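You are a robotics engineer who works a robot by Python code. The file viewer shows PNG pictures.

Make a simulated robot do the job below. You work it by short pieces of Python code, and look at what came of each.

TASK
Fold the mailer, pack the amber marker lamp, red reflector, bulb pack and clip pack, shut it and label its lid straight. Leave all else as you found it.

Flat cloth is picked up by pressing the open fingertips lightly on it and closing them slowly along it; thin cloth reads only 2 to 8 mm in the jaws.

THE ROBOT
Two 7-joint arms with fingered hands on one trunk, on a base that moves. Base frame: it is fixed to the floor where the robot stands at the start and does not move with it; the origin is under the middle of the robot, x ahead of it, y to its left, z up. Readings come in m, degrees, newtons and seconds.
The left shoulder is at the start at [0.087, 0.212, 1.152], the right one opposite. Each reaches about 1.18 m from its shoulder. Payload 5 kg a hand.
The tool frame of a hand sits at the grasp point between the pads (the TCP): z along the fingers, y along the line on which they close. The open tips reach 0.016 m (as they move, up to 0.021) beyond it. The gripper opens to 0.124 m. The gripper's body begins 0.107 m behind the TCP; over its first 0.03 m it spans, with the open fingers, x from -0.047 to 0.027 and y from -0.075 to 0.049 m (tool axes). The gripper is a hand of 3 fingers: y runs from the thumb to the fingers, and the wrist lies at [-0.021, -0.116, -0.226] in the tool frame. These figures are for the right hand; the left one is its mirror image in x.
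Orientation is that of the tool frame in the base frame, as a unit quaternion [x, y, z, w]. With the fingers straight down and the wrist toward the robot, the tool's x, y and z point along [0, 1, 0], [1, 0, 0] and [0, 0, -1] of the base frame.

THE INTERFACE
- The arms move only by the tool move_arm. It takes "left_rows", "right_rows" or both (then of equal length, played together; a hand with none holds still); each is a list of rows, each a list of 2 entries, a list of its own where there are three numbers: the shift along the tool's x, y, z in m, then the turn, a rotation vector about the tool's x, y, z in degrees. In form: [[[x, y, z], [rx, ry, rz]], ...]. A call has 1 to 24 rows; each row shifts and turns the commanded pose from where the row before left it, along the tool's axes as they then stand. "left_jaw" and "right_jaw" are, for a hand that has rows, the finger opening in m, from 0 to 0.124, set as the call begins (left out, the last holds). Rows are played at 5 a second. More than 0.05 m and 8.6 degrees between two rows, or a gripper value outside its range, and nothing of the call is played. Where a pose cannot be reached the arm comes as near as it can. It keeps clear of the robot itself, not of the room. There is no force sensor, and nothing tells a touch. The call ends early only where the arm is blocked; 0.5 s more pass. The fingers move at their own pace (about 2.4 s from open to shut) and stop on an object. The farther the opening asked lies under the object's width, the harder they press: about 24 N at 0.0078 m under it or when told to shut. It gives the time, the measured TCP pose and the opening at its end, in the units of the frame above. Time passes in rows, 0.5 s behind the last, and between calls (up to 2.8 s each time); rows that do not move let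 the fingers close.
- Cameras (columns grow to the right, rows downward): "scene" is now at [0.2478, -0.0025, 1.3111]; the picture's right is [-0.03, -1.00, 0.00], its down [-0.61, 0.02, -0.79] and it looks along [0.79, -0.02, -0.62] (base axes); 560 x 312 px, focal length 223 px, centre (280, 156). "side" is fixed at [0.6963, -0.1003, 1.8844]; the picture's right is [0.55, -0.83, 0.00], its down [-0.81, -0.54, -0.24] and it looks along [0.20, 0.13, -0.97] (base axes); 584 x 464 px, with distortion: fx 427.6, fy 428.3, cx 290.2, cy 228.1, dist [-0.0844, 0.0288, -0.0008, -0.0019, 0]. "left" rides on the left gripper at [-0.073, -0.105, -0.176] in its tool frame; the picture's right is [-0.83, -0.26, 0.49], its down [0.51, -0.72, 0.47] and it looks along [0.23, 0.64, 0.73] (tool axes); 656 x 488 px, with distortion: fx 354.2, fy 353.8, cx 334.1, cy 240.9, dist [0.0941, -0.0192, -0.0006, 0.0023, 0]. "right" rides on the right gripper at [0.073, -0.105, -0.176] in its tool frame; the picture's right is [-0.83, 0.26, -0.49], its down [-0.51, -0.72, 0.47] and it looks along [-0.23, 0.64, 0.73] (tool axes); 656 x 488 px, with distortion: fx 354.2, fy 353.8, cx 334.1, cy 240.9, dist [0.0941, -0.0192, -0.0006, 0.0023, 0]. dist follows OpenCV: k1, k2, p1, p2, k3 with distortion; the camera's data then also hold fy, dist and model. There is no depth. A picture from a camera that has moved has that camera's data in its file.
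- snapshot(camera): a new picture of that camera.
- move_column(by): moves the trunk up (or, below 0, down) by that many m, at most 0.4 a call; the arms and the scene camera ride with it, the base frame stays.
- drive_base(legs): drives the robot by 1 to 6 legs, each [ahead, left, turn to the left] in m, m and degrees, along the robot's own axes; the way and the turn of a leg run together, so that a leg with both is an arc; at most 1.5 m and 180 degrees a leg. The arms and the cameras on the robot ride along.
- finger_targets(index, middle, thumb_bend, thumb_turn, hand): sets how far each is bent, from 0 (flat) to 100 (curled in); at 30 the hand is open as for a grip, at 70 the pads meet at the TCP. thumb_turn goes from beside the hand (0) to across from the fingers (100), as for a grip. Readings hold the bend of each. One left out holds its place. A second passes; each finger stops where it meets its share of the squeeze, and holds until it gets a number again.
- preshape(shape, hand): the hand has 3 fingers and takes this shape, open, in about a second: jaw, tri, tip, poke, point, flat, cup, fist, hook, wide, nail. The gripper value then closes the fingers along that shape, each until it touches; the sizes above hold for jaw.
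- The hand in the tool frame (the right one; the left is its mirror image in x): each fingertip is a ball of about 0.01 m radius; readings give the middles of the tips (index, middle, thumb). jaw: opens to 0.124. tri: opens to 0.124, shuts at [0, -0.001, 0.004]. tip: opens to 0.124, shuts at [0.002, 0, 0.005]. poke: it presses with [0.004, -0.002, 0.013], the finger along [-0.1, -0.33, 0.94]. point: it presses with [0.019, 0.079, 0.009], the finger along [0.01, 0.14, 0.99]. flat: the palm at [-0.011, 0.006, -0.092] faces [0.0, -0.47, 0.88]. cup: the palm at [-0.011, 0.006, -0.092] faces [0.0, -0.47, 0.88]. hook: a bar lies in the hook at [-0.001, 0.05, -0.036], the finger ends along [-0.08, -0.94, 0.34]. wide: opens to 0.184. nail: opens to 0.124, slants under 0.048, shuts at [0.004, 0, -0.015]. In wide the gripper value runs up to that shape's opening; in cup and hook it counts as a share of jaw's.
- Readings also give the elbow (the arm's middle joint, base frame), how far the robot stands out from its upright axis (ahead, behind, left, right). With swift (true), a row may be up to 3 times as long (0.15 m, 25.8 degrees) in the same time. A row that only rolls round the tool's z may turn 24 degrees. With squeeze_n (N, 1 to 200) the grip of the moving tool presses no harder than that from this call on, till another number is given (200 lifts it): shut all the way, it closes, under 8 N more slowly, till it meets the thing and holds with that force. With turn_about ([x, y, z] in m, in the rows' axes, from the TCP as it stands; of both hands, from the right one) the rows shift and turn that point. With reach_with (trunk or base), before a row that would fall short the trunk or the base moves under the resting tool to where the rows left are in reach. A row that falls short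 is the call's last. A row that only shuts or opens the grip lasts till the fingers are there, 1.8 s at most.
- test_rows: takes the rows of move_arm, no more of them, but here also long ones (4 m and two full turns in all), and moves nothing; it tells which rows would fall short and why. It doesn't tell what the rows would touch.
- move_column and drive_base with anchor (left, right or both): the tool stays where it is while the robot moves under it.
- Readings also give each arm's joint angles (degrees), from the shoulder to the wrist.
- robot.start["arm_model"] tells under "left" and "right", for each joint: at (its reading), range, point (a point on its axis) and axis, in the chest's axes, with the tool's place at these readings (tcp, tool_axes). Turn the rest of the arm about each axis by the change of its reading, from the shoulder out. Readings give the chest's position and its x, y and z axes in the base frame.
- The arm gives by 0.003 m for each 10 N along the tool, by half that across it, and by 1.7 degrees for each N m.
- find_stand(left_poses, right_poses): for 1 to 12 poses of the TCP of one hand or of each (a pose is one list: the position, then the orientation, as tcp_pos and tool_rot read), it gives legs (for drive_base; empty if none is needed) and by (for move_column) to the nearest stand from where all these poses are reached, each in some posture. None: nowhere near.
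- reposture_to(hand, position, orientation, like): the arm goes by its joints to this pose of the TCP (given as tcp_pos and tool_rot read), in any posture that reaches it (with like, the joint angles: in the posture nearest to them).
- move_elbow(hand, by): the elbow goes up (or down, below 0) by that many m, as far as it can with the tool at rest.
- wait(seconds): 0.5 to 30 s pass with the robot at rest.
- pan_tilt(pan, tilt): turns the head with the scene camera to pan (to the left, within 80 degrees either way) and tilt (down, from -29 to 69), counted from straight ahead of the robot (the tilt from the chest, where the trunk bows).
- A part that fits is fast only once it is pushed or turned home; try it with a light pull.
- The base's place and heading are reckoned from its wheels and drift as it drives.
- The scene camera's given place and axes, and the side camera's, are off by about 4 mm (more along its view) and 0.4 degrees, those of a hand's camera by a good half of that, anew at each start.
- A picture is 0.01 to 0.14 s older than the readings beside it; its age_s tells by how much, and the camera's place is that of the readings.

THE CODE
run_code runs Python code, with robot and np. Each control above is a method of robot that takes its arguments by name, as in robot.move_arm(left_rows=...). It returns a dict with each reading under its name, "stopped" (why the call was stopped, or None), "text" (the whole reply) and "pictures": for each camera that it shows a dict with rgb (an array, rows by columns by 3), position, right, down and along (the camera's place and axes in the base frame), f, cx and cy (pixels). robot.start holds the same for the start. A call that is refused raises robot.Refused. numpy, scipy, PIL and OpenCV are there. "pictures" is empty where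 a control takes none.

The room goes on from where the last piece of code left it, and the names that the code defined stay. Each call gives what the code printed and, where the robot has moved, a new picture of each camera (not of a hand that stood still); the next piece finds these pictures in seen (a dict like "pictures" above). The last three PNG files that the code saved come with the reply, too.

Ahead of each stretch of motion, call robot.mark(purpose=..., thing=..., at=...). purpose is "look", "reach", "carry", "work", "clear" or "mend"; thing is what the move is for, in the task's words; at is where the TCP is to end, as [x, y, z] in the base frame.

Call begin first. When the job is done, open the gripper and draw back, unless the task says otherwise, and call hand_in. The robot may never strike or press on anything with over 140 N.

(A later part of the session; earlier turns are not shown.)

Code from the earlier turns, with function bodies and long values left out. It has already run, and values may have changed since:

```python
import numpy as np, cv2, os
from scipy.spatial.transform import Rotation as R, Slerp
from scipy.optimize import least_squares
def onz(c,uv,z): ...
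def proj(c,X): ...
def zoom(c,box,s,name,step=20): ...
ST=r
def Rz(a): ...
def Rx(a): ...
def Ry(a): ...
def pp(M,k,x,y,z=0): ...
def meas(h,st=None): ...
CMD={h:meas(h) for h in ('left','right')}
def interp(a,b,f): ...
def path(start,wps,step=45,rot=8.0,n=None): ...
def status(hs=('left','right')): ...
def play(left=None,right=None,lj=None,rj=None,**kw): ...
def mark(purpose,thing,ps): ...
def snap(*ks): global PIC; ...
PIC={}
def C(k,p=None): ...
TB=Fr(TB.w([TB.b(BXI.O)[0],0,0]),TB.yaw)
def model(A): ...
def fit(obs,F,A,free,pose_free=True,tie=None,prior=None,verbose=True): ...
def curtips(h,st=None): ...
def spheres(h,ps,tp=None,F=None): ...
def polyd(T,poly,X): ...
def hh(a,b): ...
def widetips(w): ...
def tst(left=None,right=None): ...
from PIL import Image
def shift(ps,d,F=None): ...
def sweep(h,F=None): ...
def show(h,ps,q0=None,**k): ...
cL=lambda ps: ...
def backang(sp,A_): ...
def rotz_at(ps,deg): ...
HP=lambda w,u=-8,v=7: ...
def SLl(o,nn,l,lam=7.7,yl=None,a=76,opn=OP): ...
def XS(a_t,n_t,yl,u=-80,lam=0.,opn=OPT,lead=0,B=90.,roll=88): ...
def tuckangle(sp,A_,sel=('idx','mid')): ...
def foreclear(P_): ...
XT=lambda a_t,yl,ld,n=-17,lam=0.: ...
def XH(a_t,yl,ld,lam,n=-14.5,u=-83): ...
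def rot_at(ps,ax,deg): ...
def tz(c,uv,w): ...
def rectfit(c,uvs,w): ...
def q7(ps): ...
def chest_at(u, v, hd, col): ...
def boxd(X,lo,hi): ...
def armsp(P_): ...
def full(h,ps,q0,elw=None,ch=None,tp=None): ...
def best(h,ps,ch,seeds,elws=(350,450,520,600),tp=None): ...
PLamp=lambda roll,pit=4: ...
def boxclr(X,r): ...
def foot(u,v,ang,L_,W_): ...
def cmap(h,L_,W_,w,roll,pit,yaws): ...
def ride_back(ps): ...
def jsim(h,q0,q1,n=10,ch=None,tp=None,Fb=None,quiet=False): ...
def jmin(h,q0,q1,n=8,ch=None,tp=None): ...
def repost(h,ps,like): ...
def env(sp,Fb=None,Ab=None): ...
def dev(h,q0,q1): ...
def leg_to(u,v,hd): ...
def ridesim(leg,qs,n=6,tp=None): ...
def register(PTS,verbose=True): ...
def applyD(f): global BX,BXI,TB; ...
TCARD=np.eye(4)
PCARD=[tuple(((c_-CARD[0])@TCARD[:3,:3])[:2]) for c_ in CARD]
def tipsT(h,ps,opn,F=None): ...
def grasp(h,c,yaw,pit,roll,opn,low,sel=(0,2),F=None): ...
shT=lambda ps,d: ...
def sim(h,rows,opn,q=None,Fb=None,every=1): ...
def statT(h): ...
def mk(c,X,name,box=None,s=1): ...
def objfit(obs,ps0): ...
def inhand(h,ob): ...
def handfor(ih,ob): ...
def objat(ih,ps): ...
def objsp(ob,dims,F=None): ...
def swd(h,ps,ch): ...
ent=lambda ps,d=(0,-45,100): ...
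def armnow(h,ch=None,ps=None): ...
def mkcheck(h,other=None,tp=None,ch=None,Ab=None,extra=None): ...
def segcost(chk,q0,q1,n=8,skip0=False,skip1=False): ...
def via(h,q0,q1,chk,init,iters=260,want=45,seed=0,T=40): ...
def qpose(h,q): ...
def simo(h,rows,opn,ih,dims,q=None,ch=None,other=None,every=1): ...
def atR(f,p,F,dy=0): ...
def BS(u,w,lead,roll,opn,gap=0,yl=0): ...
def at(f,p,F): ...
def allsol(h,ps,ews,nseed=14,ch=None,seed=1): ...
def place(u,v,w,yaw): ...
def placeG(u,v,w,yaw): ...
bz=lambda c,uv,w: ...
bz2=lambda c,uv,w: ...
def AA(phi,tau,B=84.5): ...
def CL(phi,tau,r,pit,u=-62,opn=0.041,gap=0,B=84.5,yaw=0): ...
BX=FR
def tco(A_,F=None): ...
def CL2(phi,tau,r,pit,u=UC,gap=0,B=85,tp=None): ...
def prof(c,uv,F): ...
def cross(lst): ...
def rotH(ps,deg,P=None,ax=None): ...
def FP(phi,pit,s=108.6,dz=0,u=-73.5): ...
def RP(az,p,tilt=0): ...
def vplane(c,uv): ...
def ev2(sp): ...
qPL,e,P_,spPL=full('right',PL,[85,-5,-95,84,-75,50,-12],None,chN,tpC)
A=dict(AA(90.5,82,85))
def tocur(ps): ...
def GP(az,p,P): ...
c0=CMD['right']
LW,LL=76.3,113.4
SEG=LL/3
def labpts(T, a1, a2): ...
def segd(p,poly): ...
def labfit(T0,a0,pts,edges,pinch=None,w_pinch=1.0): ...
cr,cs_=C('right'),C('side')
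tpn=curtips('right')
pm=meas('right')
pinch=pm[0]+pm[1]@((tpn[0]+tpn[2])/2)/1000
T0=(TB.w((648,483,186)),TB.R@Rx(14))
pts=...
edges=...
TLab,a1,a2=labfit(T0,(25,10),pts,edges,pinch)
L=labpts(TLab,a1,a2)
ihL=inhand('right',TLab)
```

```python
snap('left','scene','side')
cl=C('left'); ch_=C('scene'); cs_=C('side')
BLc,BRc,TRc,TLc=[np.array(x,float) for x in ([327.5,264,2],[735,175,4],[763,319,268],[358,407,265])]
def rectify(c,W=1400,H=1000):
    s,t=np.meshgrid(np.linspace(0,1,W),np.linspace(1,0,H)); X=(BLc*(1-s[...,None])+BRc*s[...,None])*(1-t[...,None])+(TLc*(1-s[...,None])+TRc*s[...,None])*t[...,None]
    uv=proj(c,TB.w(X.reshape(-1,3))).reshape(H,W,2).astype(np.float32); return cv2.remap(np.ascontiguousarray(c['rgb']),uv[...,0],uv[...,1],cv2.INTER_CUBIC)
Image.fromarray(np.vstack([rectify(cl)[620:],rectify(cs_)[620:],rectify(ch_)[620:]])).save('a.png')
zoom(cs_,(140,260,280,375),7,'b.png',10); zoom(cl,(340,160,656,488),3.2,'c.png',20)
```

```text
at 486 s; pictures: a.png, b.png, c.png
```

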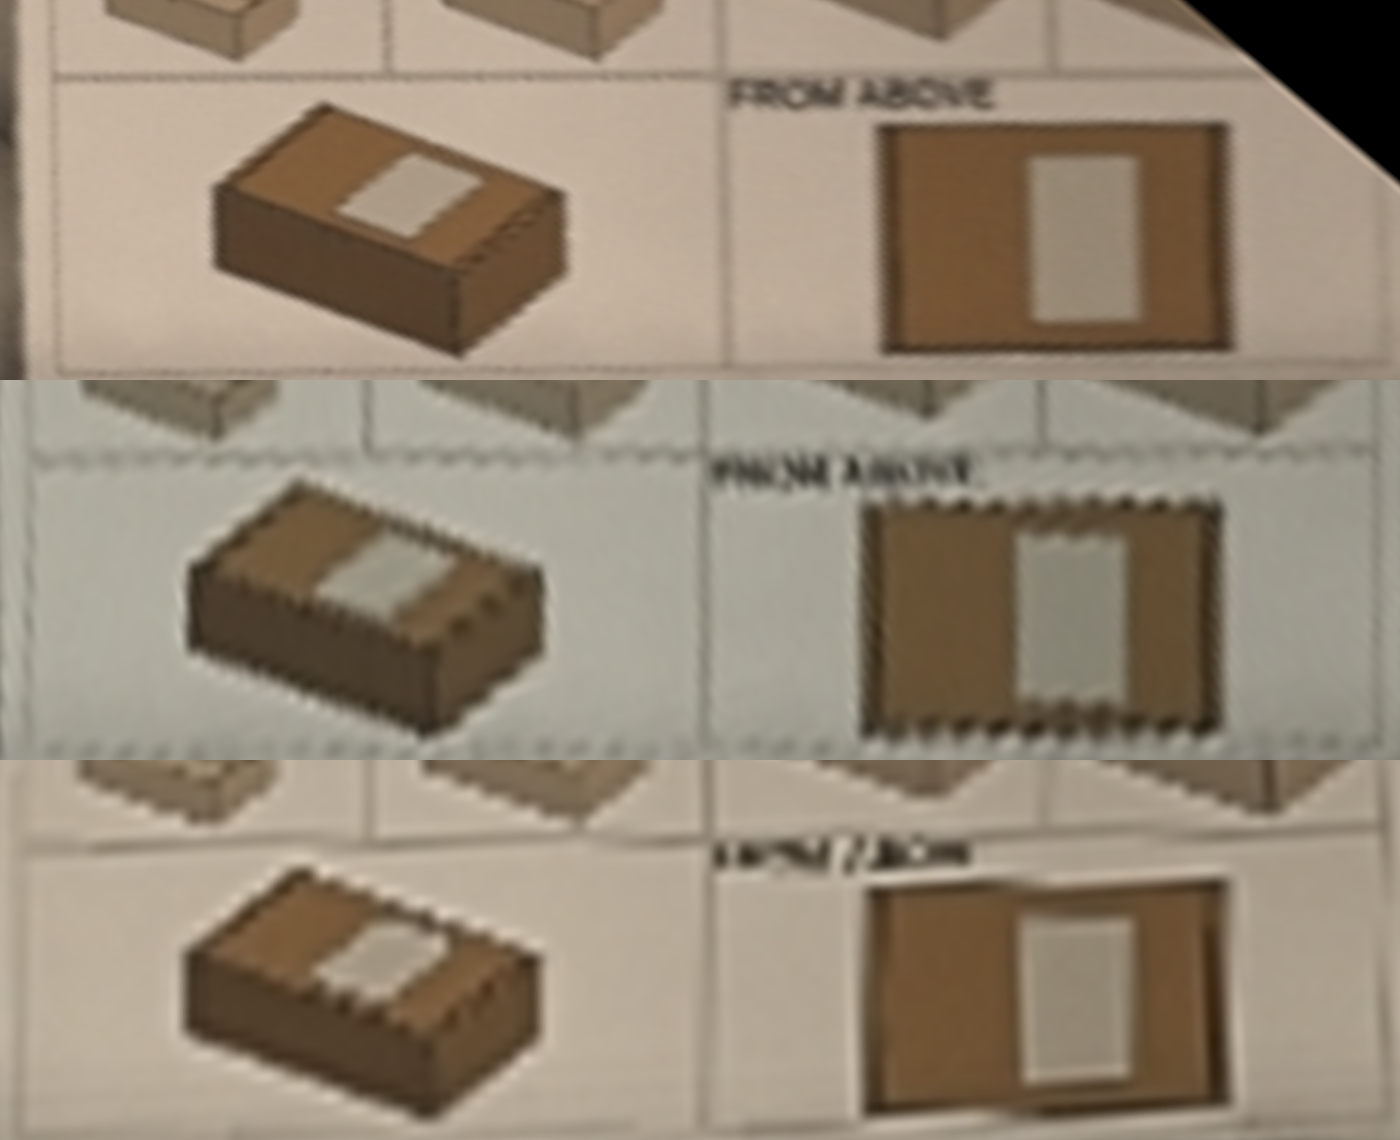

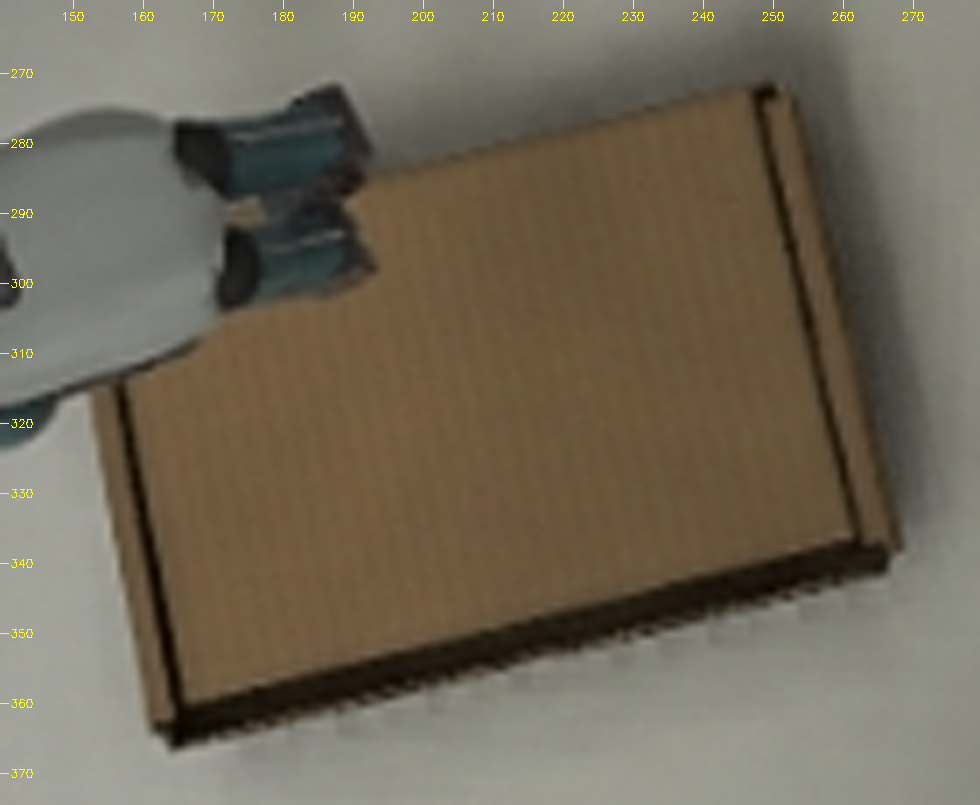

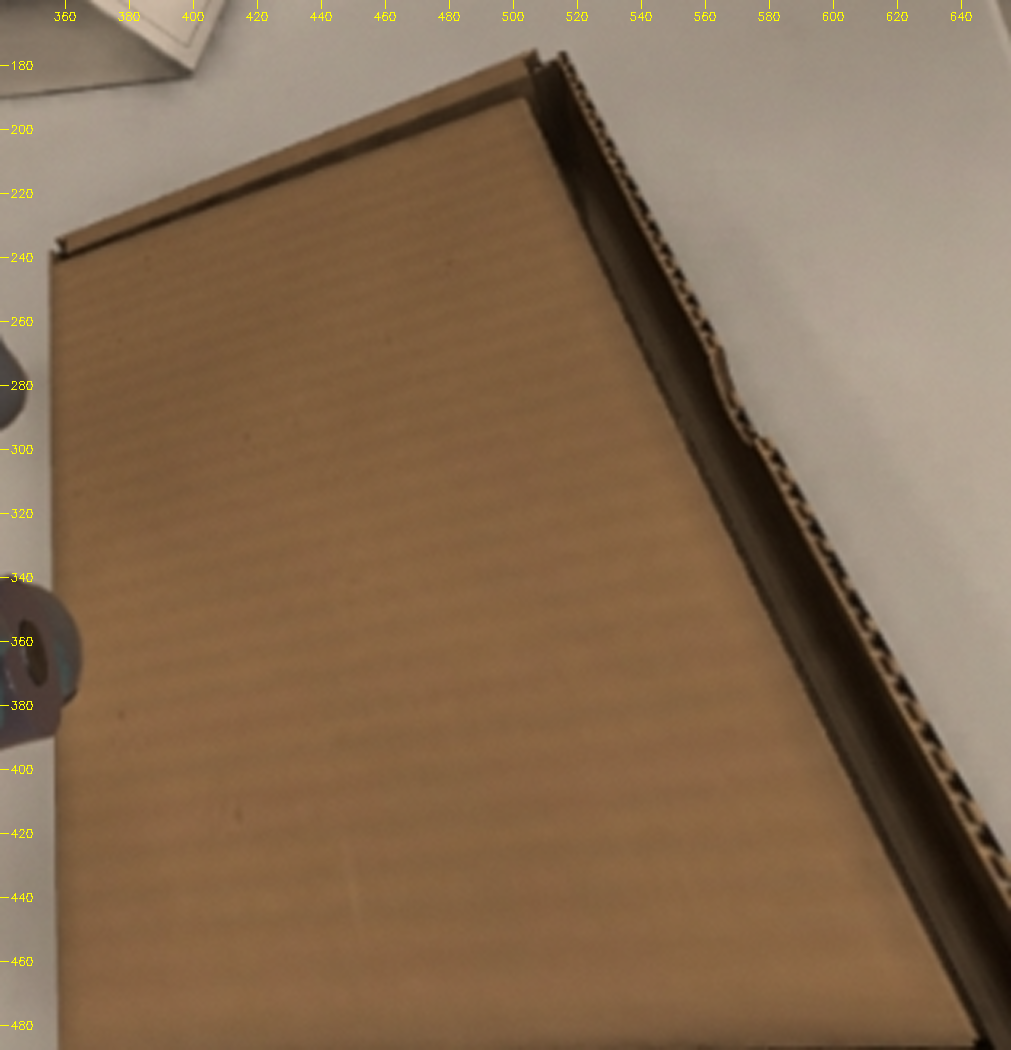

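```python
ob=[(cs_,(166.3,360.3),'L',(-110.3,148.8)),(cs_,(261,336),'L',(110.3,148.8)),(cs_,(247,272.8),'L',(110.3,0)),(cs_,(164,366.3),'F',(117.5,76)),(cs_,(266,341),'F',(-117.5,76))]
FS,AS=fit(ob,BX,A,['F'])
print('side-frame lid yaw',FS.yaw-TB.yaw,TB.b(FS.O).round(1))
bzF=lambda c,uv,w,F=None: (F or BX).b(onz(c,uv,BX.O[2]+w/1000)).round(1)
print('side',[bzF(cs_,p,w).tolist() for p,w in [((166.3,360.3),75),((261,336),75),((247,272.8),77),((195,285.3),77)]])
print('left',[bzF(cl,p,w).tolist() for p,w in [((503.5,190),75),((645,483),75),((570,330),75),((355.5,241),77),((355.6,300),77),((357.7,480),77)]])
print('hand pitch now',(TB.R.T@meas('right')[1]).round(2))
tpR=curtips('right')
def laypose(th,h,v_p,u_c=19,yaw=0,roll=0,F=None):
    F=F or BX; Rl=F.R@Rz(yaw)@Ry(roll)@Rx(-th); pin=np.array([9.1,9.5,0.2]); P=F.w((u_c+9.1,v_p,h)); return handfor(ihL,(P-Rl@pin/1000,Rl))
for th in (10,20,30,40,50):
    ps=laypose(th,77+40,-30); s=spheres('right',ps,tpR); d=boxd(s[0],(-122,-86,0),(122,86,77))-s[1]; k=np.isin(s[2],['idx3','idx2','idx1','mid1','mid2','mid3','palm'])
    q,e,P_,sp=full('right',ps,qPL,None,None,tpR)
    print(th,'min pinch height',round(40-d.min(),1),s[2][d.argmin()],s[0][d.argmin()].round(0),'table',(s[0][:,2]-s[1]).min().round(0),q.round(0),round(e))
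```

```text
dpose [-2.3 -5.4  0.6] {'F': 89.7} res [0.3 0.7 0.2 0.2 0.1]
side-frame lid yaw 14.10129153968331 [ 70.5 145.1   0. ]
side [[-111.1, -72.1, 75.0], [107.5, -68.4, 75.0], [107.3, 78.8, 77.0], [-16.0, 78.2, 77.0]]
left [[106.5, -77.4, 75.0], [-111.4, -82.2, 75.0], [-33.0, -80.8, 75.0], [108.8, 74.3, 77.0], [32.1, 73.3, 77.0], [-108.5, 70.7, 77.0]]
hand pitch now [[ 0.18  0.21 -0.96]
 [ 0.98 -0.04  0.17]
 [-0.   -0.98 -0.21]]
10 min pinch height 40.2 idx1 [ 75. -43.  88.] table 77.0 [ 83.   1. -95.  85. -78.  46. -19.] 0
20 min pinch height 37.5 idx1 [ 75. -48.  91.] table 79.0 [ 81.  -1. -93.  81. -70.  53. -20.] 0
30 min pinch height 34.1 idx1 [ 75. -52.  94.] table 83.0 [ 80.  -3. -91.  75. -63.  60. -19.] 0
40 min pinch height 29.9 idx1 [ 75. -56.  99.] table 87.0 [ 79.  -5. -89.  70. -58.  67. -18.] 0
50 min pinch height 25.2 idx1 [ 75. -58. 103.] table 92.0 [ 77.  -7. -87.  63. -52.  74. -15.] 0
at 486 s; pictures: none, as the robot has not moved
```

```python
BX=FS; A=dict(AS); MP=[model(A)[k] for k in ('F','B','L','T','dL','dR','oL','oR','iL','iR')]
print(pp(model(A),'L',0,0),pp(model(A),'L',0,148.8))
VC=(pp(model(A),'L',0,0)[1]+pp(model(A),'L',0,148.8)[1])/2; VF=VC-2.5+LL/2; print(VC,VF)
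HOVL=laypose(15,77+52+22,VF-88.4)
c0=CMD['right']
def atT(P,f): return (TB.w(P),interp(c0,HOVL,f)[1])
wps=[atT((650,495,290),0),atT((590,480,362),0.05),atT((430,380,368),0.25),atT((260,220,335),0.55),atT((150,135,230),0.85),HOVL]
rowsC=path(c0,wps,step=40)
q=ST['right_joint angles']; _,_,_,spL=full('left',CMD['left'],ST['left_joint angles'],None,None,widetips(0.03))
for p in rowsC:
    q,e,P_,sp=full('right',p,q,None,None,tpR); ev=ev2(sp); L=labpts(objat(ihL,p),22,7); X=TB.b(np.r_[L['R'],L['L']])
    print(TB.b(p[0]).round(0),q.round(0).astype(int).tolist(),round(e),P_[3].round(0),'card',ev['card'][0],'wall',ev['pil'][0],'lab-card',polyd(TCARD,PCARD,X).min().round(),'box',env(sp)['box'][0],'L',hh(sp,spL)[0])
print(len(rowsC),tst(right=rowsC[:24]))
```

```text
[ 0.     83.6674 75.2089] [  0.     -65.1269  73.9104]
9.270247244221508 63.47024724422151
[659. 494. 228.] [97, 30, -92, 58, -54, 63, -71] 0 [974.  20. 458.] card 111 wall 66 lab-card 138.0 box 557 L 273
[654. 495. 266.] [100, 31, -92, 60, -53, 64, -69] 0 [977.  20. 478.] card 116 wall 63 lab-card 130.0 box 563 L 273
[641. 493. 301.] [102, 31, -92, 62, -53, 65, -66] 0 [978.  22. 496.] card 116 wall 62 lab-card 129.0 box 564 L 273
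[617. 487. 330.] [104, 30, -92, 64, -53, 65, -62] 0 [974.  25. 511.] card 115 wall 66 lab-card 128.0 box 554 L 273
[592. 481. 359.] [106, 29, -92, 66, -53, 66, -59] 0 [968.  28. 527.] card 118 wall 72 lab-card 135.0 box 546 L 273
[561. 462. 363.] [107, 29, -93, 70, -54, 64, -55] 0 [967.  29. 532.] card 101 wall 73 lab-card 120.0 box 516 L 273
[528. 441. 364.] [108, 29, -94, 74, -54, 62, -51] 0 [964.  31. 536.] card 84 wall 76 lab-card 106.0 box 485 L 273
[496. 421. 366.] [108, 28, -94, 77, -55, 61, -47] 0 [959.  34. 541.] card 72 wall 81 lab-card 98.0 box 454 L 273
[463. 401. 367.] [109, 27, -95, 80, -55, 59, -44] 0 [951.  38. 545.] card 69 wall 89 lab-card 97.0 box 425 L 273
[430. 380. 368.] [109, 26, -95, 83, -55, 57, -40] 0 [941.  43. 549.] card 66 wall 99 lab-card 97.0 box 398 L 273
[403. 354. 363.] [110, 25, -96, 86, -56, 55, -37] 0 [934.  46. 551.] card 67 wall 106 lab-card 80.0 box 368 L 273
[375. 328. 357.] [110, 24, -97, 89, -56, 53, -33] 0 [926.  51. 553.] card 80 wall 114 lab-card 72.0 box 341 L 273
[347. 302. 352.] [110, 22, -97, 92, -57, 51, -30] 0 [916.  55. 554.] card 97 wall 124 lab-card 58.0 box 316 L 273
[319. 276. 347.] [110, 21, -98, 94, -57, 49, -27] 0 [903.  61. 556.] card 118 wall 132 lab-card 63.0 box 292 L 273
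[292. 250. 341.] [110, 19, -99, 96, -58, 47, -24] 0 [888.  67. 557.] card 142 wall 134 lab-card 87.0 box 270 L 244
[264. 224. 336.] [111, 16, -99, 98, -58, 45, -21] 0 [871.  73. 559.] card 166 wall 136 lab-card 119.0 box 251 L 211
[239. 204. 315.] [109, 14, -100, 98, -59, 44, -19] 0 [852.  80. 548.] card 171 wall 138 lab-card 140.0 box 222 L 177
[215. 185. 292.] [108, 11, -101, 97, -59, 42, -18] 0 [831.  86. 533.] card 158 wall 141 lab-card 160.0 box 190 L 145
[191. 166. 269.] [106, 9, -102, 97, -59, 41, -18] 0 [810.  92. 517.] card 151 wall 143 lab-card 181.0 box 159 L 115
[166. 148. 246.] [104, 6, -103, 95, -60, 40, -18] 0 [787.  95. 500.] card 147 wall 146 lab-card 202.0 box 131 L 91
[144. 134. 219.] [101, 3, -104, 93, -59, 39, -18] 0 [765.  97. 478.] card 144 wall 146 lab-card 219.0 box 103 L 73
[126. 130. 185.] [98, 1, -104, 89, -59, 40, -21] 0 [745.  95. 447.] card 132 wall 146 lab-card 227.0 box 71 L 64
[107. 126. 152.] [94, -2, -104, 85, -58, 41, -24] 0 [723.  90. 416.] card 124 wall 146 lab-card 237.0 box 37 L 56
23 every row is in reach
at 486 s; pictures: scene, side
```

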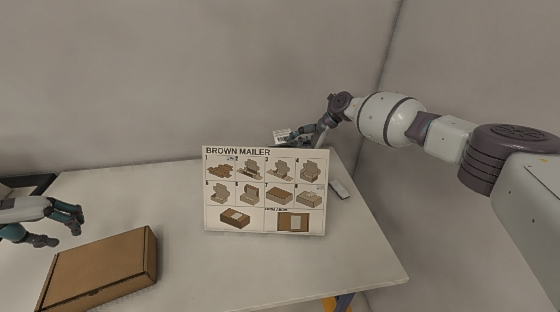

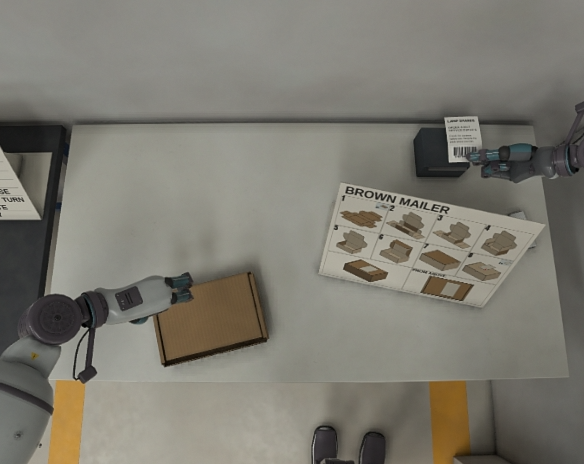

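```python
wps=[atT((650,495,290),0),atT((590,480,362),0.05),atT((430,380,368),0.25),atT((265,215,330),0.55),atT((160,135,205),0.88),shift(HOVL,(12,0,8))]
r0=interp(c0,wps[0],0.2)
rowsC=[r0]+path(r0,wps,n=22)+[HOVL]
def labsp(p,a1=20,a2=6):
    L=labpts(objat(ihL,p),a1,a2); return TB.b(np.concatenate([np.linspace(L['R'][i],L['L'][i],7) for i in range(4)]))
print([int((np.linalg.norm(labsp(p)[:,None]-spL[0][None],axis=2)-spL[1]).min()) for p in rowsC[-6:]], max(np.linalg.norm(a[0]-b[0]) for a,b in zip(rowsC[1:],rowsC)))
mark('carry','label',laypose(45,77+32,VF-93.8))
play(right=rowsC)
status(); print(np.round(curtips('right'),1)); snap()
cr,cl,cs_=C('right'),C('left'),C('side')
zoom(cr,(100,120,480,460),3,'a.png',20); zoom(cl,(320,150,656,488),3,'b.png',20); zoom(cs_,(140,255,290,375),7,'c.png',10)
```

```text
[96, 66, 45, 32, 35, 38] 0.03837703413936068
left tcp [-45.6  40.6 175.1] err [-0.2 -0.7  0.4] [0. 0. 0.] w 0.0278 jaw [60.0, 60.0, 61.0, 100.0] elb [-351. -356.  554.] q [ 59.  98. -67. 103. -37.  44. 100.]
   tips [[-19.5, 39.5, 175.0], [-24.7, 62.1, 174.4], [-69.5, 34.4, 166.3]]
right tcp [ 30.8 -29.4 153.4] err [-0.1 -1.5  1.6] [-0.1  0.1  0.2] w 0.0001 tip [70.0, 100.0, 70.0, 100.0] elb [ 617. -216.  416.] q [  93.   -2. -104.   84.  -58.   42.  -24.]
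   tips [[27.2, -28.1, 145.6], [97.5, -48.1, 171.6], [27.5, -24.8, 159.8]]
[[  4.    6.    4.9]
 [-12.9  -1.4 -70.5]
 [  0.6  -8.    2.7]]
at 491 s; pictures: scene, right, side, a.png, b.png, c.png
```

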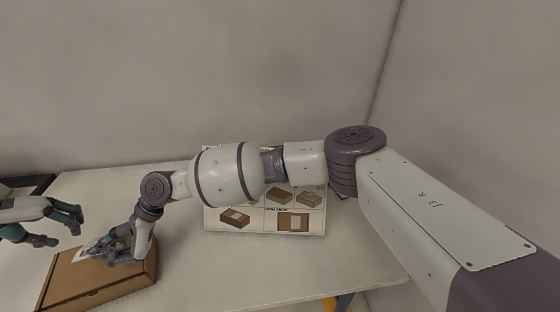

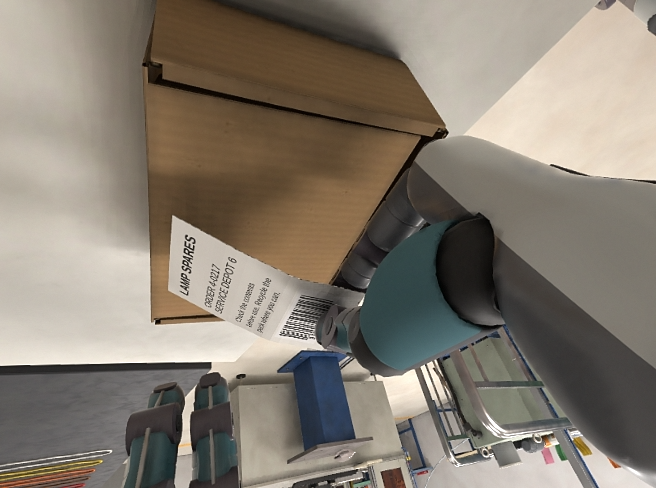

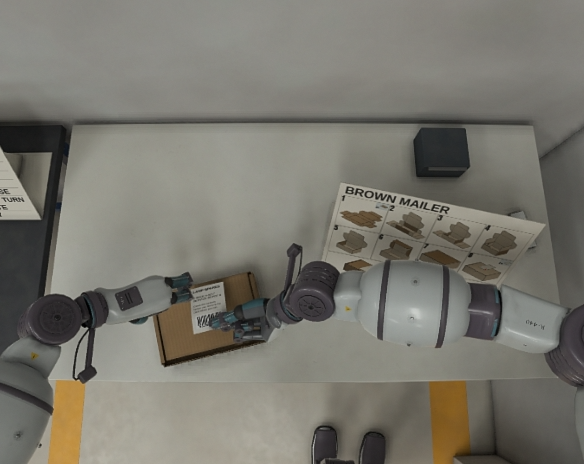

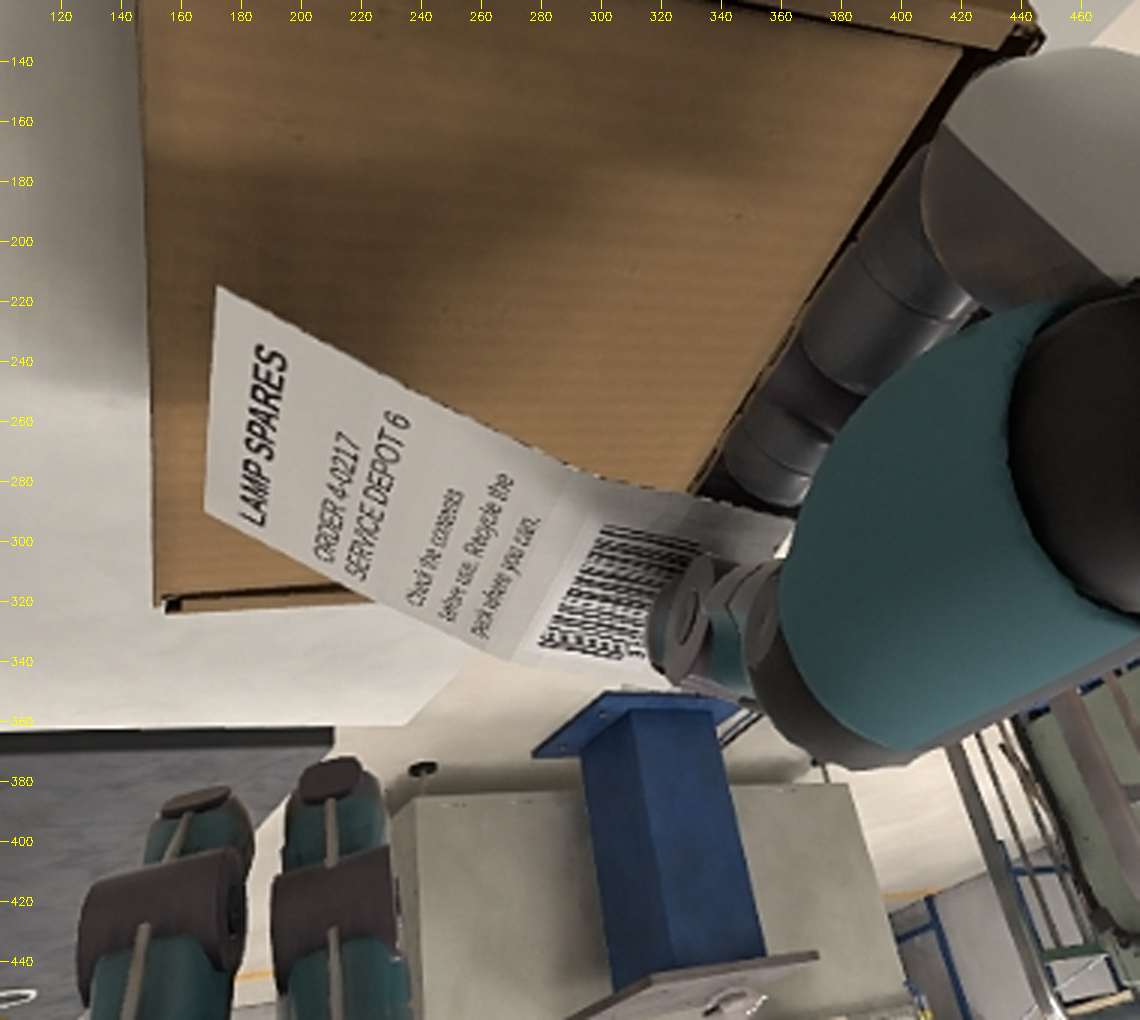

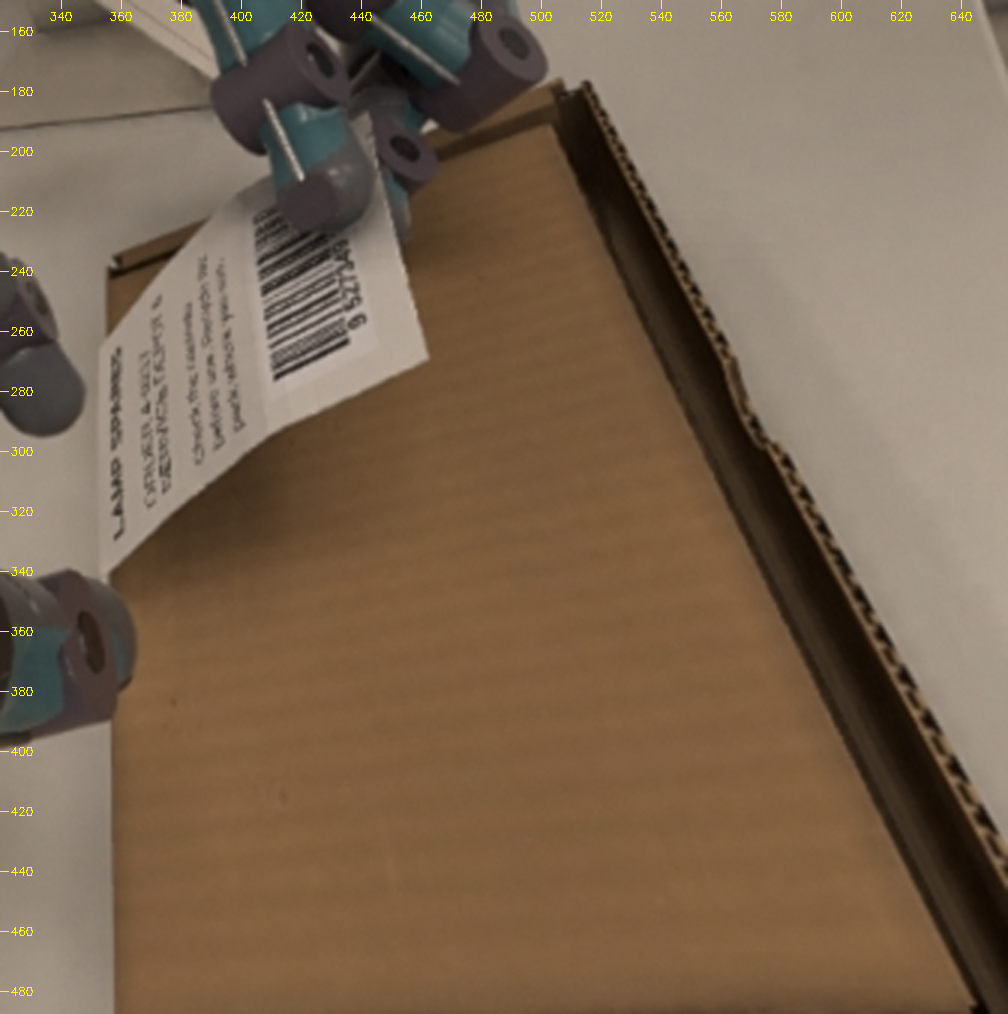

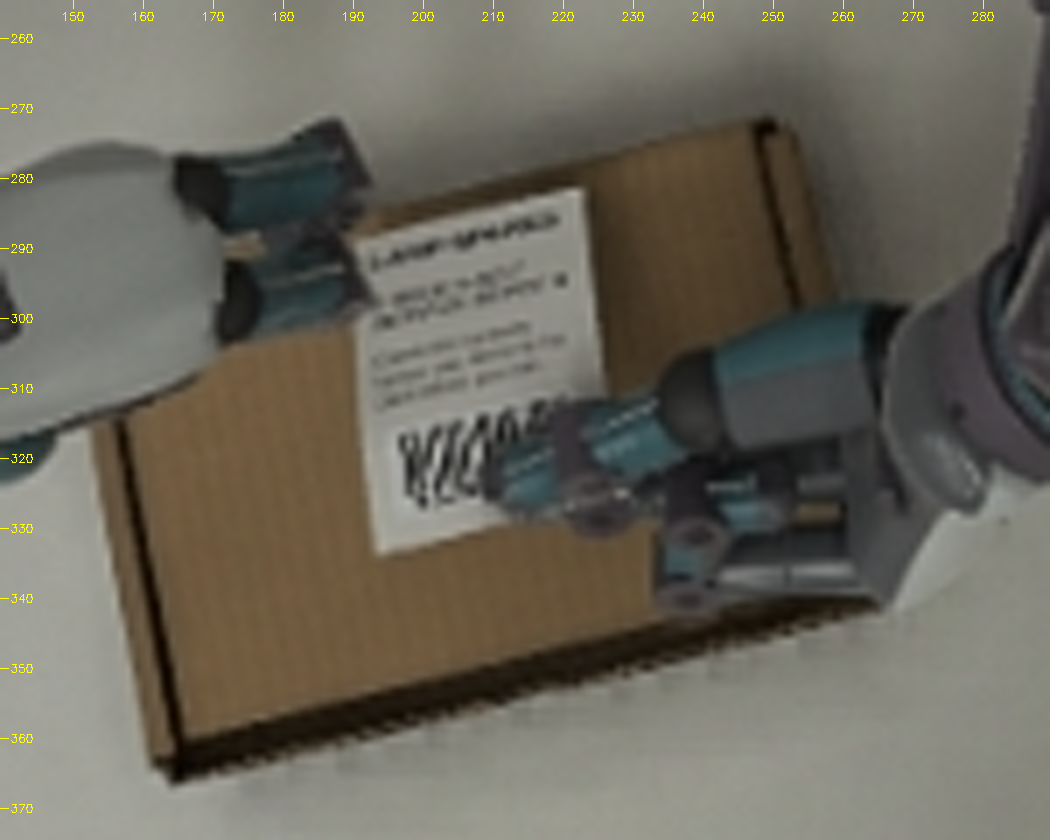

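```python
ims=[zoom(cr,b,10,'t.jpg',5) for b in [(130,55,180,105),(400,110,450,160),(140,295,190,345)]]
ims2=[zoom(cr,b,10,'t.jpg',5) for b in [(150,195,200,245),(145,265,195,315),(290,320,340,370)]]
Image.fromarray(np.vstack([np.hstack(ims),np.hstack(ims2)])).save('a.png')
ims=[zoom(cl,b,10,'t.jpg',5) for b in [(480,165,530,215),(335,225,385,275),(335,315,385,365)]]
ims2=[zoom(cl,b,10,'t.jpg',5) for b in [(435,240,485,290),(385,270,435,320),(606,438,656,488)]]
Image.fromarray(np.vstack([np.hstack(ims),np.hstack(ims2)])).save('b.png')
```

```text
at 491 s; pictures: a.png, b.png
```

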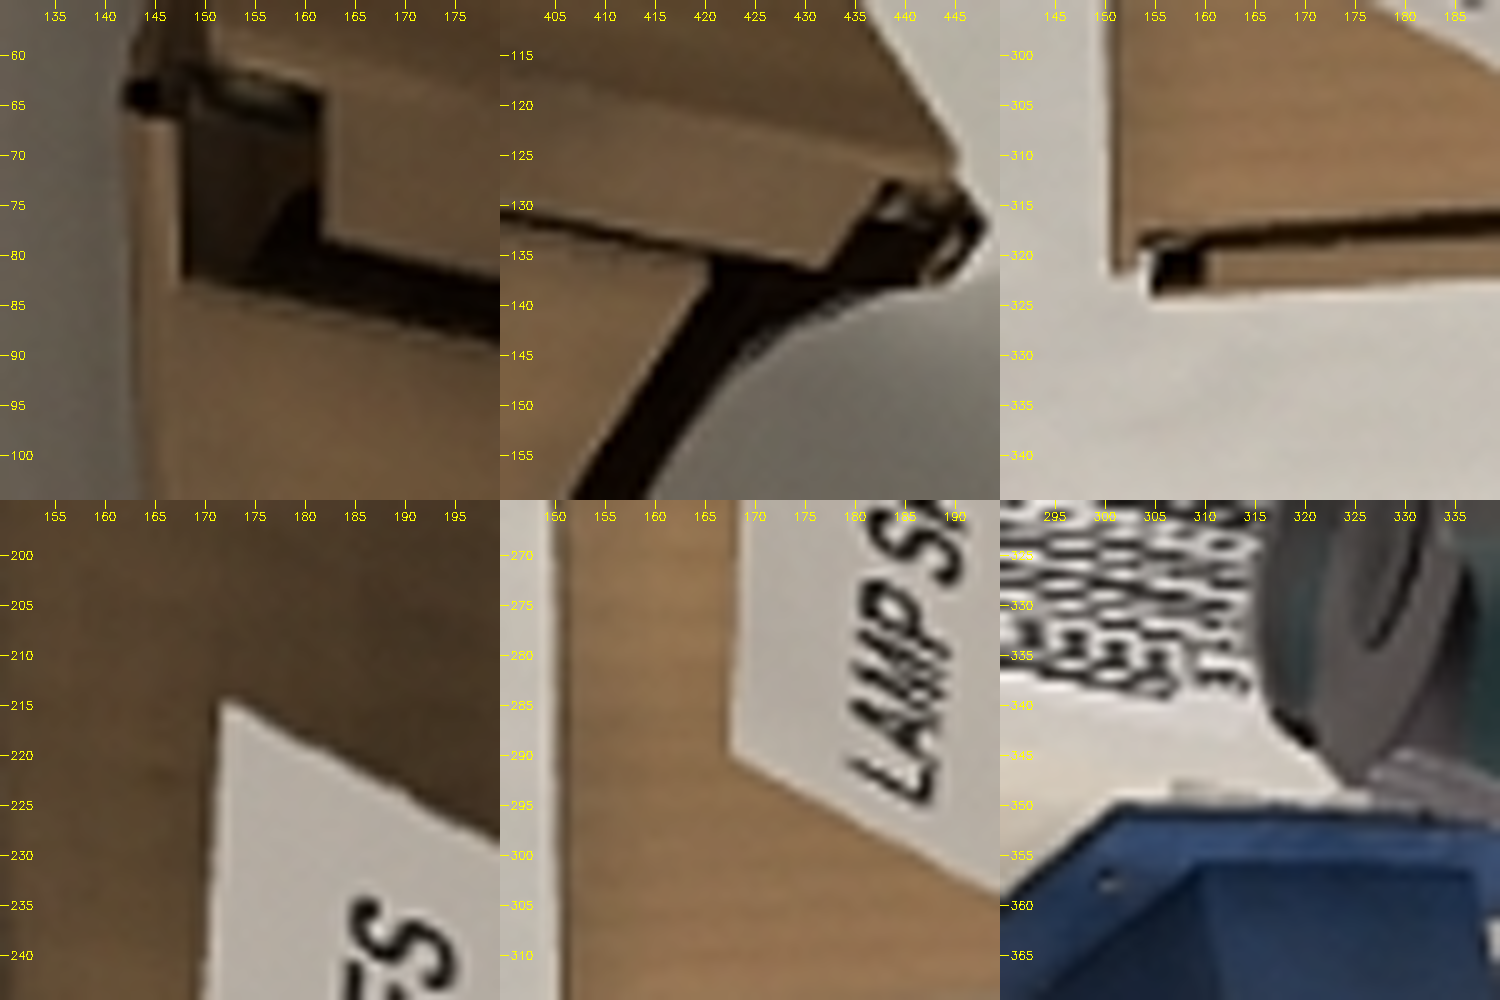

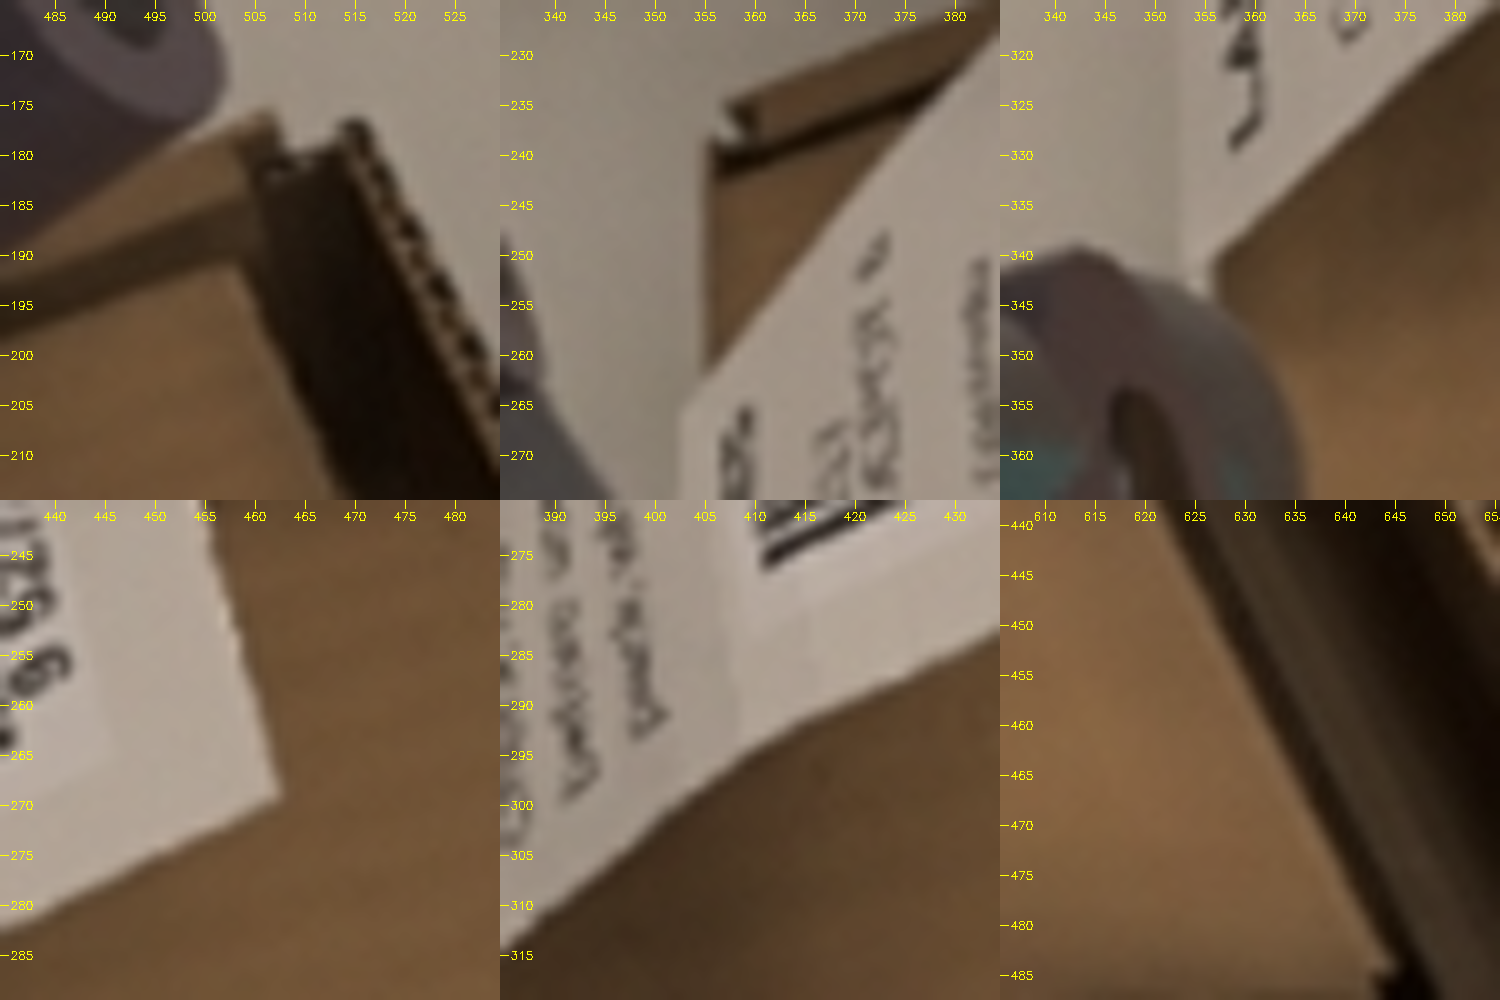

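```python
def camadj(c,x):
    d=dict(c); Q=R.from_rotvec(np.radians(x[3:])).as_matrix(); P=BX.w((0,0,90)); d['position']=P+Q@(np.array(c['position'])-P)+np.array(x[:3])/1000
    for k in ('right','down','along'): d[k]=Q@np.array(c[k])
    return d
def lidT(x): return (BX.w((x[0],VC+x[1],76+x[2])),BX.R@Rz(x[3])@Rx(x[4]))
LX,LY=110.6,74.6
def joint(T0,a0,lidobs,lidedge,pts,edges,pinch,cams):
    def un(x):
        T=(T0[0]+T0[1]@x[:3]/1000,T0[1]@R.from_rotvec(np.radians(x[3:6])).as_matrix()); cs={'r':cams['r'],'l':camadj(cams['l'],x[13:19]),'s':camadj(cams['s'],x[19:25])}
        return T,a0[0]+x[6],a0[1]+x[7],lidT(x[8:13]),cs
    def res(x):
        T,a1,a2,TLd,cs=un(x); L=labpts(T,a1,a2); lp=lambda a,b:TLd[0]+TLd[1]@np.array([a*LX,b*LY,0])/1000; wt={'r':1,'l':1,'s':1.5}
        r=[(proj(cs[c],lp(*ab))[0]-uv)*wt[c] for c,uv,ab in lidobs]
        r+=[[segd(np.array(uv,float),proj(cs[c],np.linspace(lp(*a),lp(*b),9)))*wt[c]] for c,uv,a,b in lidedge]
        r+=[(proj(cs[c],L[s][i])[0]-uv)*wt[c] for c,uv,s,i in pts]+[[segd(np.array(uv,float),proj(cs[c],L[s]))*0.7] for c,uv,s in edges]
        if pinch is not None: r.append([0.7*1000*(pinch-T[0])@T[1][:,2]])
        return np.concatenate(r+[x[:10]*0.003,[x[10]*0.1,x[11]*.003,(x[12]-0.7)*1.],x[13:16]*0.08,x[16:19]*1.0,x[19:22]*0.1,x[22:25]*1.5])
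    s=least_squares(res,np.zeros(25),loss='soft_l1'); print('res',np.round(s.fun[:-25],1)); print('lid',s.x[8:13].round(1),'left adj',s.x[13:19].round(1),'side adj',s.x[19:].round(1)); return un(s.x)
def report(T,a1,a2,TLd):
    L=labpts(T,a1,a2); f=lambda X:((X-TLd[0])@TLd[1]*1000).round(1); print('R',f(L['R']).tolist()); print('L',f(L['L']).tolist())
    x=TLd[1].T@T[1][:,0]; y=TLd[1].T@T[1][:,1]; print('hinge-axis yaw %.2f roll %.2f tab slope %.1f a1 %.1f a2 %.1f'%(np.degrees(np.arctan2(x[1],x[0])),np.degrees(np.arcsin(x[2])),-np.degrees(np.arcsin(y[2])),a1,a2))
tpn=curtips('right'); pm=meas('right'); pinch=pm[0]+pm[1]@((tpn[0]+tpn[2])/2)/1000
lidobs=[('r',(146,82.3),(1,1)),('r',(420.8,135.7),(1,-1)),('r',(152.3,318),(-1,1)),('l',(503.3,190.7),(1,-1)),('l',(355.6,242.5),(1,1)),('l',(644,484.5),(-1,-1)),('s',(166.3,360.3),(-1,-1)),('s',(247.3,272.5),(1,1))]
lidedge=[('l',(357.7,480),(-1,1),(1,1)),('r',(343,260),(-1,-1),(1,-1)),('r',(149.5,200),(-1,1),(1,1)),('r',(205,313.7),(-1,-1),(-1,1)),('s',(225,344.5),(-1,-1),(1,-1)),('s',(200,284),(-1,1),(1,1)),('s',(159,320),(-1,-1),(-1,1))]
pts=[('r',(171.6,214.1),'R',3),('r',(167.3,290),'L',3),('l',(462.8,269.3),'L',0),('l',(352.5,265.3),'R',3),('l',(353.3,343),'L',3),('s',(222.7,281.2),'R',3),('s',(193.3,333.8),'L',0)]
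edges=[('r',p,'R') for p in [(199,228.5),(260,262),(320,283),(355,290.5)]]+[('r',p,'L') for p in [(194,304),(250,332.5)]]+[('l',p,'L') for p in [(382,316.5),(395,306),(425,287),(440,280)]]+[('l',(370,244.3),'R')]
T2,a1,a2,TLd,cs=joint(objat(ihL,pm),(18,5),lidobs,lidedge,pts,edges,pinch,{'r':cr,'l':cl,'s':cs_})
report(T2,a1,a2,TLd); print('pinch in label',(T2[1].T@(pinch-T2[0])*1000).round(1))
```

```text
res [ 0.  -1.  -0.3  0.1  0.2  0.4 -1.8 -0.5  0.1 -0.1 -0.3  0.7  0.4 -0.4 -0.5 -0.6 -0.5  0.2 -1.2  1.3 -1.1  0.2  0.4 -0.4 -0.1 -0.1 -0.2  0.4 -0.1  0.8  0.8
 -0.3 -0.5  0.   0.4  0.2 -0.   0.5 -0.6  0.8  1.1  0.2 -0.4 -0.5 -0.3 -0.1 -0.   0.2  3.3]
lid [-1.3 -6.6 -3.   0.6  1.6] left adj [ 1.6  1.3 -1.9 -0.7 -0.4 -0.2] side adj [-6.1 -4.3  0.2  0.1 -0.1  0.4]
R [[53.4, -35.3, 77.8], [53.7, 1.1, 67.6], [54.0, 33.4, 48.0], [54.2, 63.9, 25.7]]
L [[-22.9, -34.8, 77.5], [-22.6, 1.6, 67.4], [-22.3, 33.9, 47.8], [-22.0, 64.4, 25.5]]
hinge-axis yaw -0.38 roll 0.17 tab slope 15.5 a1 15.8 a2 4.8
pinch in label [13.   6.9  4.8]
at 491 s; pictures: none, as the robot has not moved
```

```python
from scipy.optimize import fsolve
kk=9.3; PINY=8.5
def elast(th1,h):
    def f(x):
        t2,t3,Rr=x; c2,c3=np.cos(np.radians([t2,t3]))
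        return [t2-t3-kk*(Rr-0.5)*c3, th1-t2-kk*((Rr-0.5)*c3+(Rr-1.5)*c2), (SEG-PINY)*np.sin(np.radians(th1))+SEG*(np.sin(np.radians(t2))+np.sin(np.radians(t3)))-h]
    t2,t3,Rr=fsolve(f,[25,15,1]); return t2,t3,Rr,(SEG-PINY)*np.cos(np.radians(th1))+SEG*(np.cos(np.radians(t2))+np.cos(np.radians(t3)))
ihL2=inhand('right',T2); offR=meas('right')[0]-CMD['right'][0]
VT=-2.5+LL/2
def lay2(th,h,ext,uc=19):
    Rl=TLd[1]@Rx(-th); P=TLd[0]+TLd[1]@np.array([uc,VT-ext,h])/1000; ps=handfor(ihL2,(P-Rl@np.array([0,PINY,0])/1000,Rl)); return ps
tpR=curtips('right'); q=ST['right_joint angles']; seqL=[]
for th,h in [(15.5,60),(16,50.5),(21,45.5),(27,41.5),(33,38),(39,35.5),(45,33.5)]:
    t2,t3,Rr,ext=elast(th,min(h,50.5)); ps=lay2(th,h,ext); s=spheres('right',ps,tpR); Xl=(BX.w(s[0])-TLd[0])@TLd[1]*1000
    q,e,P_,sp=full('right',ps,q,None,None,tpR); seqL.append(ps)
    print(th,h,np.round([t2,t3,Rr,ext],1),'hand-lid',(boxd(s[0],(-122,-86,0),(122,86,77))-s[1]).min().round(1),BX.b(ps[0]).round(1),q.round(0))
```

```text
15.5 60 [32.2 36.5 -0.1 90.6] hand-lid 22.2 [ 34.6 -38.3 137.7] [  92.   -1. -104.   85.  -59.   41.  -25.]
16 50.5 [32.1 36.2 -0.  90.7] hand-lid 12.8 [ 34.6 -38.1 128.3] [  91.   -1. -104.   84.  -59.   41.  -26.]
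21 45.5 [27.9 27.3  0.6 94.4] hand-lid 9.1 [ 34.6 -41.1 123.4] [  90.   -2. -103.   82.  -56.   45.  -26.]
27 41.5 [24.7 19.2  1.1 96.2] hand-lid 7.0 [ 34.6 -42.2 119.6] [  89.   -2. -102.   79.  -52.   50.  -26.]
33 38 [22.  12.   1.6 96.6] hand-lid 5.6 [ 34.6 -41.8 116.3] [  87.   -3. -101.   75.  -48.   55.  -25.]
39 35.5 [20.2  6.1  2.  95.8] hand-lid 5.4 [ 34.6 -40.3 114. ] [  86.   -5. -100.   72.  -45.   59.  -25.]
45 33.5 [18.8  0.9  2.4 94.3] hand-lid 5.8 [ 34.6 -38.  112. ] [  85.   -6. -100.   67.  -41.   64.  -23.]
at 491 s; pictures: none, as the robot has not moved
```

```python
cm=lambda ps:(ps[0]-0.7*offR,ps[1])
rows=[interp(CMD['right'],cm(seqL[0]),0.6)]+[cm(p) for p in seqL]
play(right=rows)
status(['right']); print(np.round(curtips('right'),1)); snap()
cr,cl,cs_=C('right'),C('left'),C('side')
zoom(cr,(100,120,480,460),3,'a.png',20); zoom(cl,(320,150,656,488),3,'b.png',20); zoom(cs_,(140,255,290,375),7,'c.png',10)
```

```text
right tcp [ 35.5 -37.4 110.9] err [ 0.9 -0.4 -0.1] [-0.  -0.2 -0.1] w 0.0001 tip [70.0, 100.0, 70.0, 100.0] elb [ 572. -238.  317.] q [ 80.  -6. -92.  67. -51.  68. -19.]
   tips [[32.0, -40.1, 103.4], [102.2, -44.5, 136.2], [32.2, -30.3, 114.2]]
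[[  4.    6.    4.9]
 [-12.9  -1.4 -70.5]
 [  0.6  -8.    2.7]]
at 493 s; pictures: scene, right, side, a.png, b.png, c.png
```

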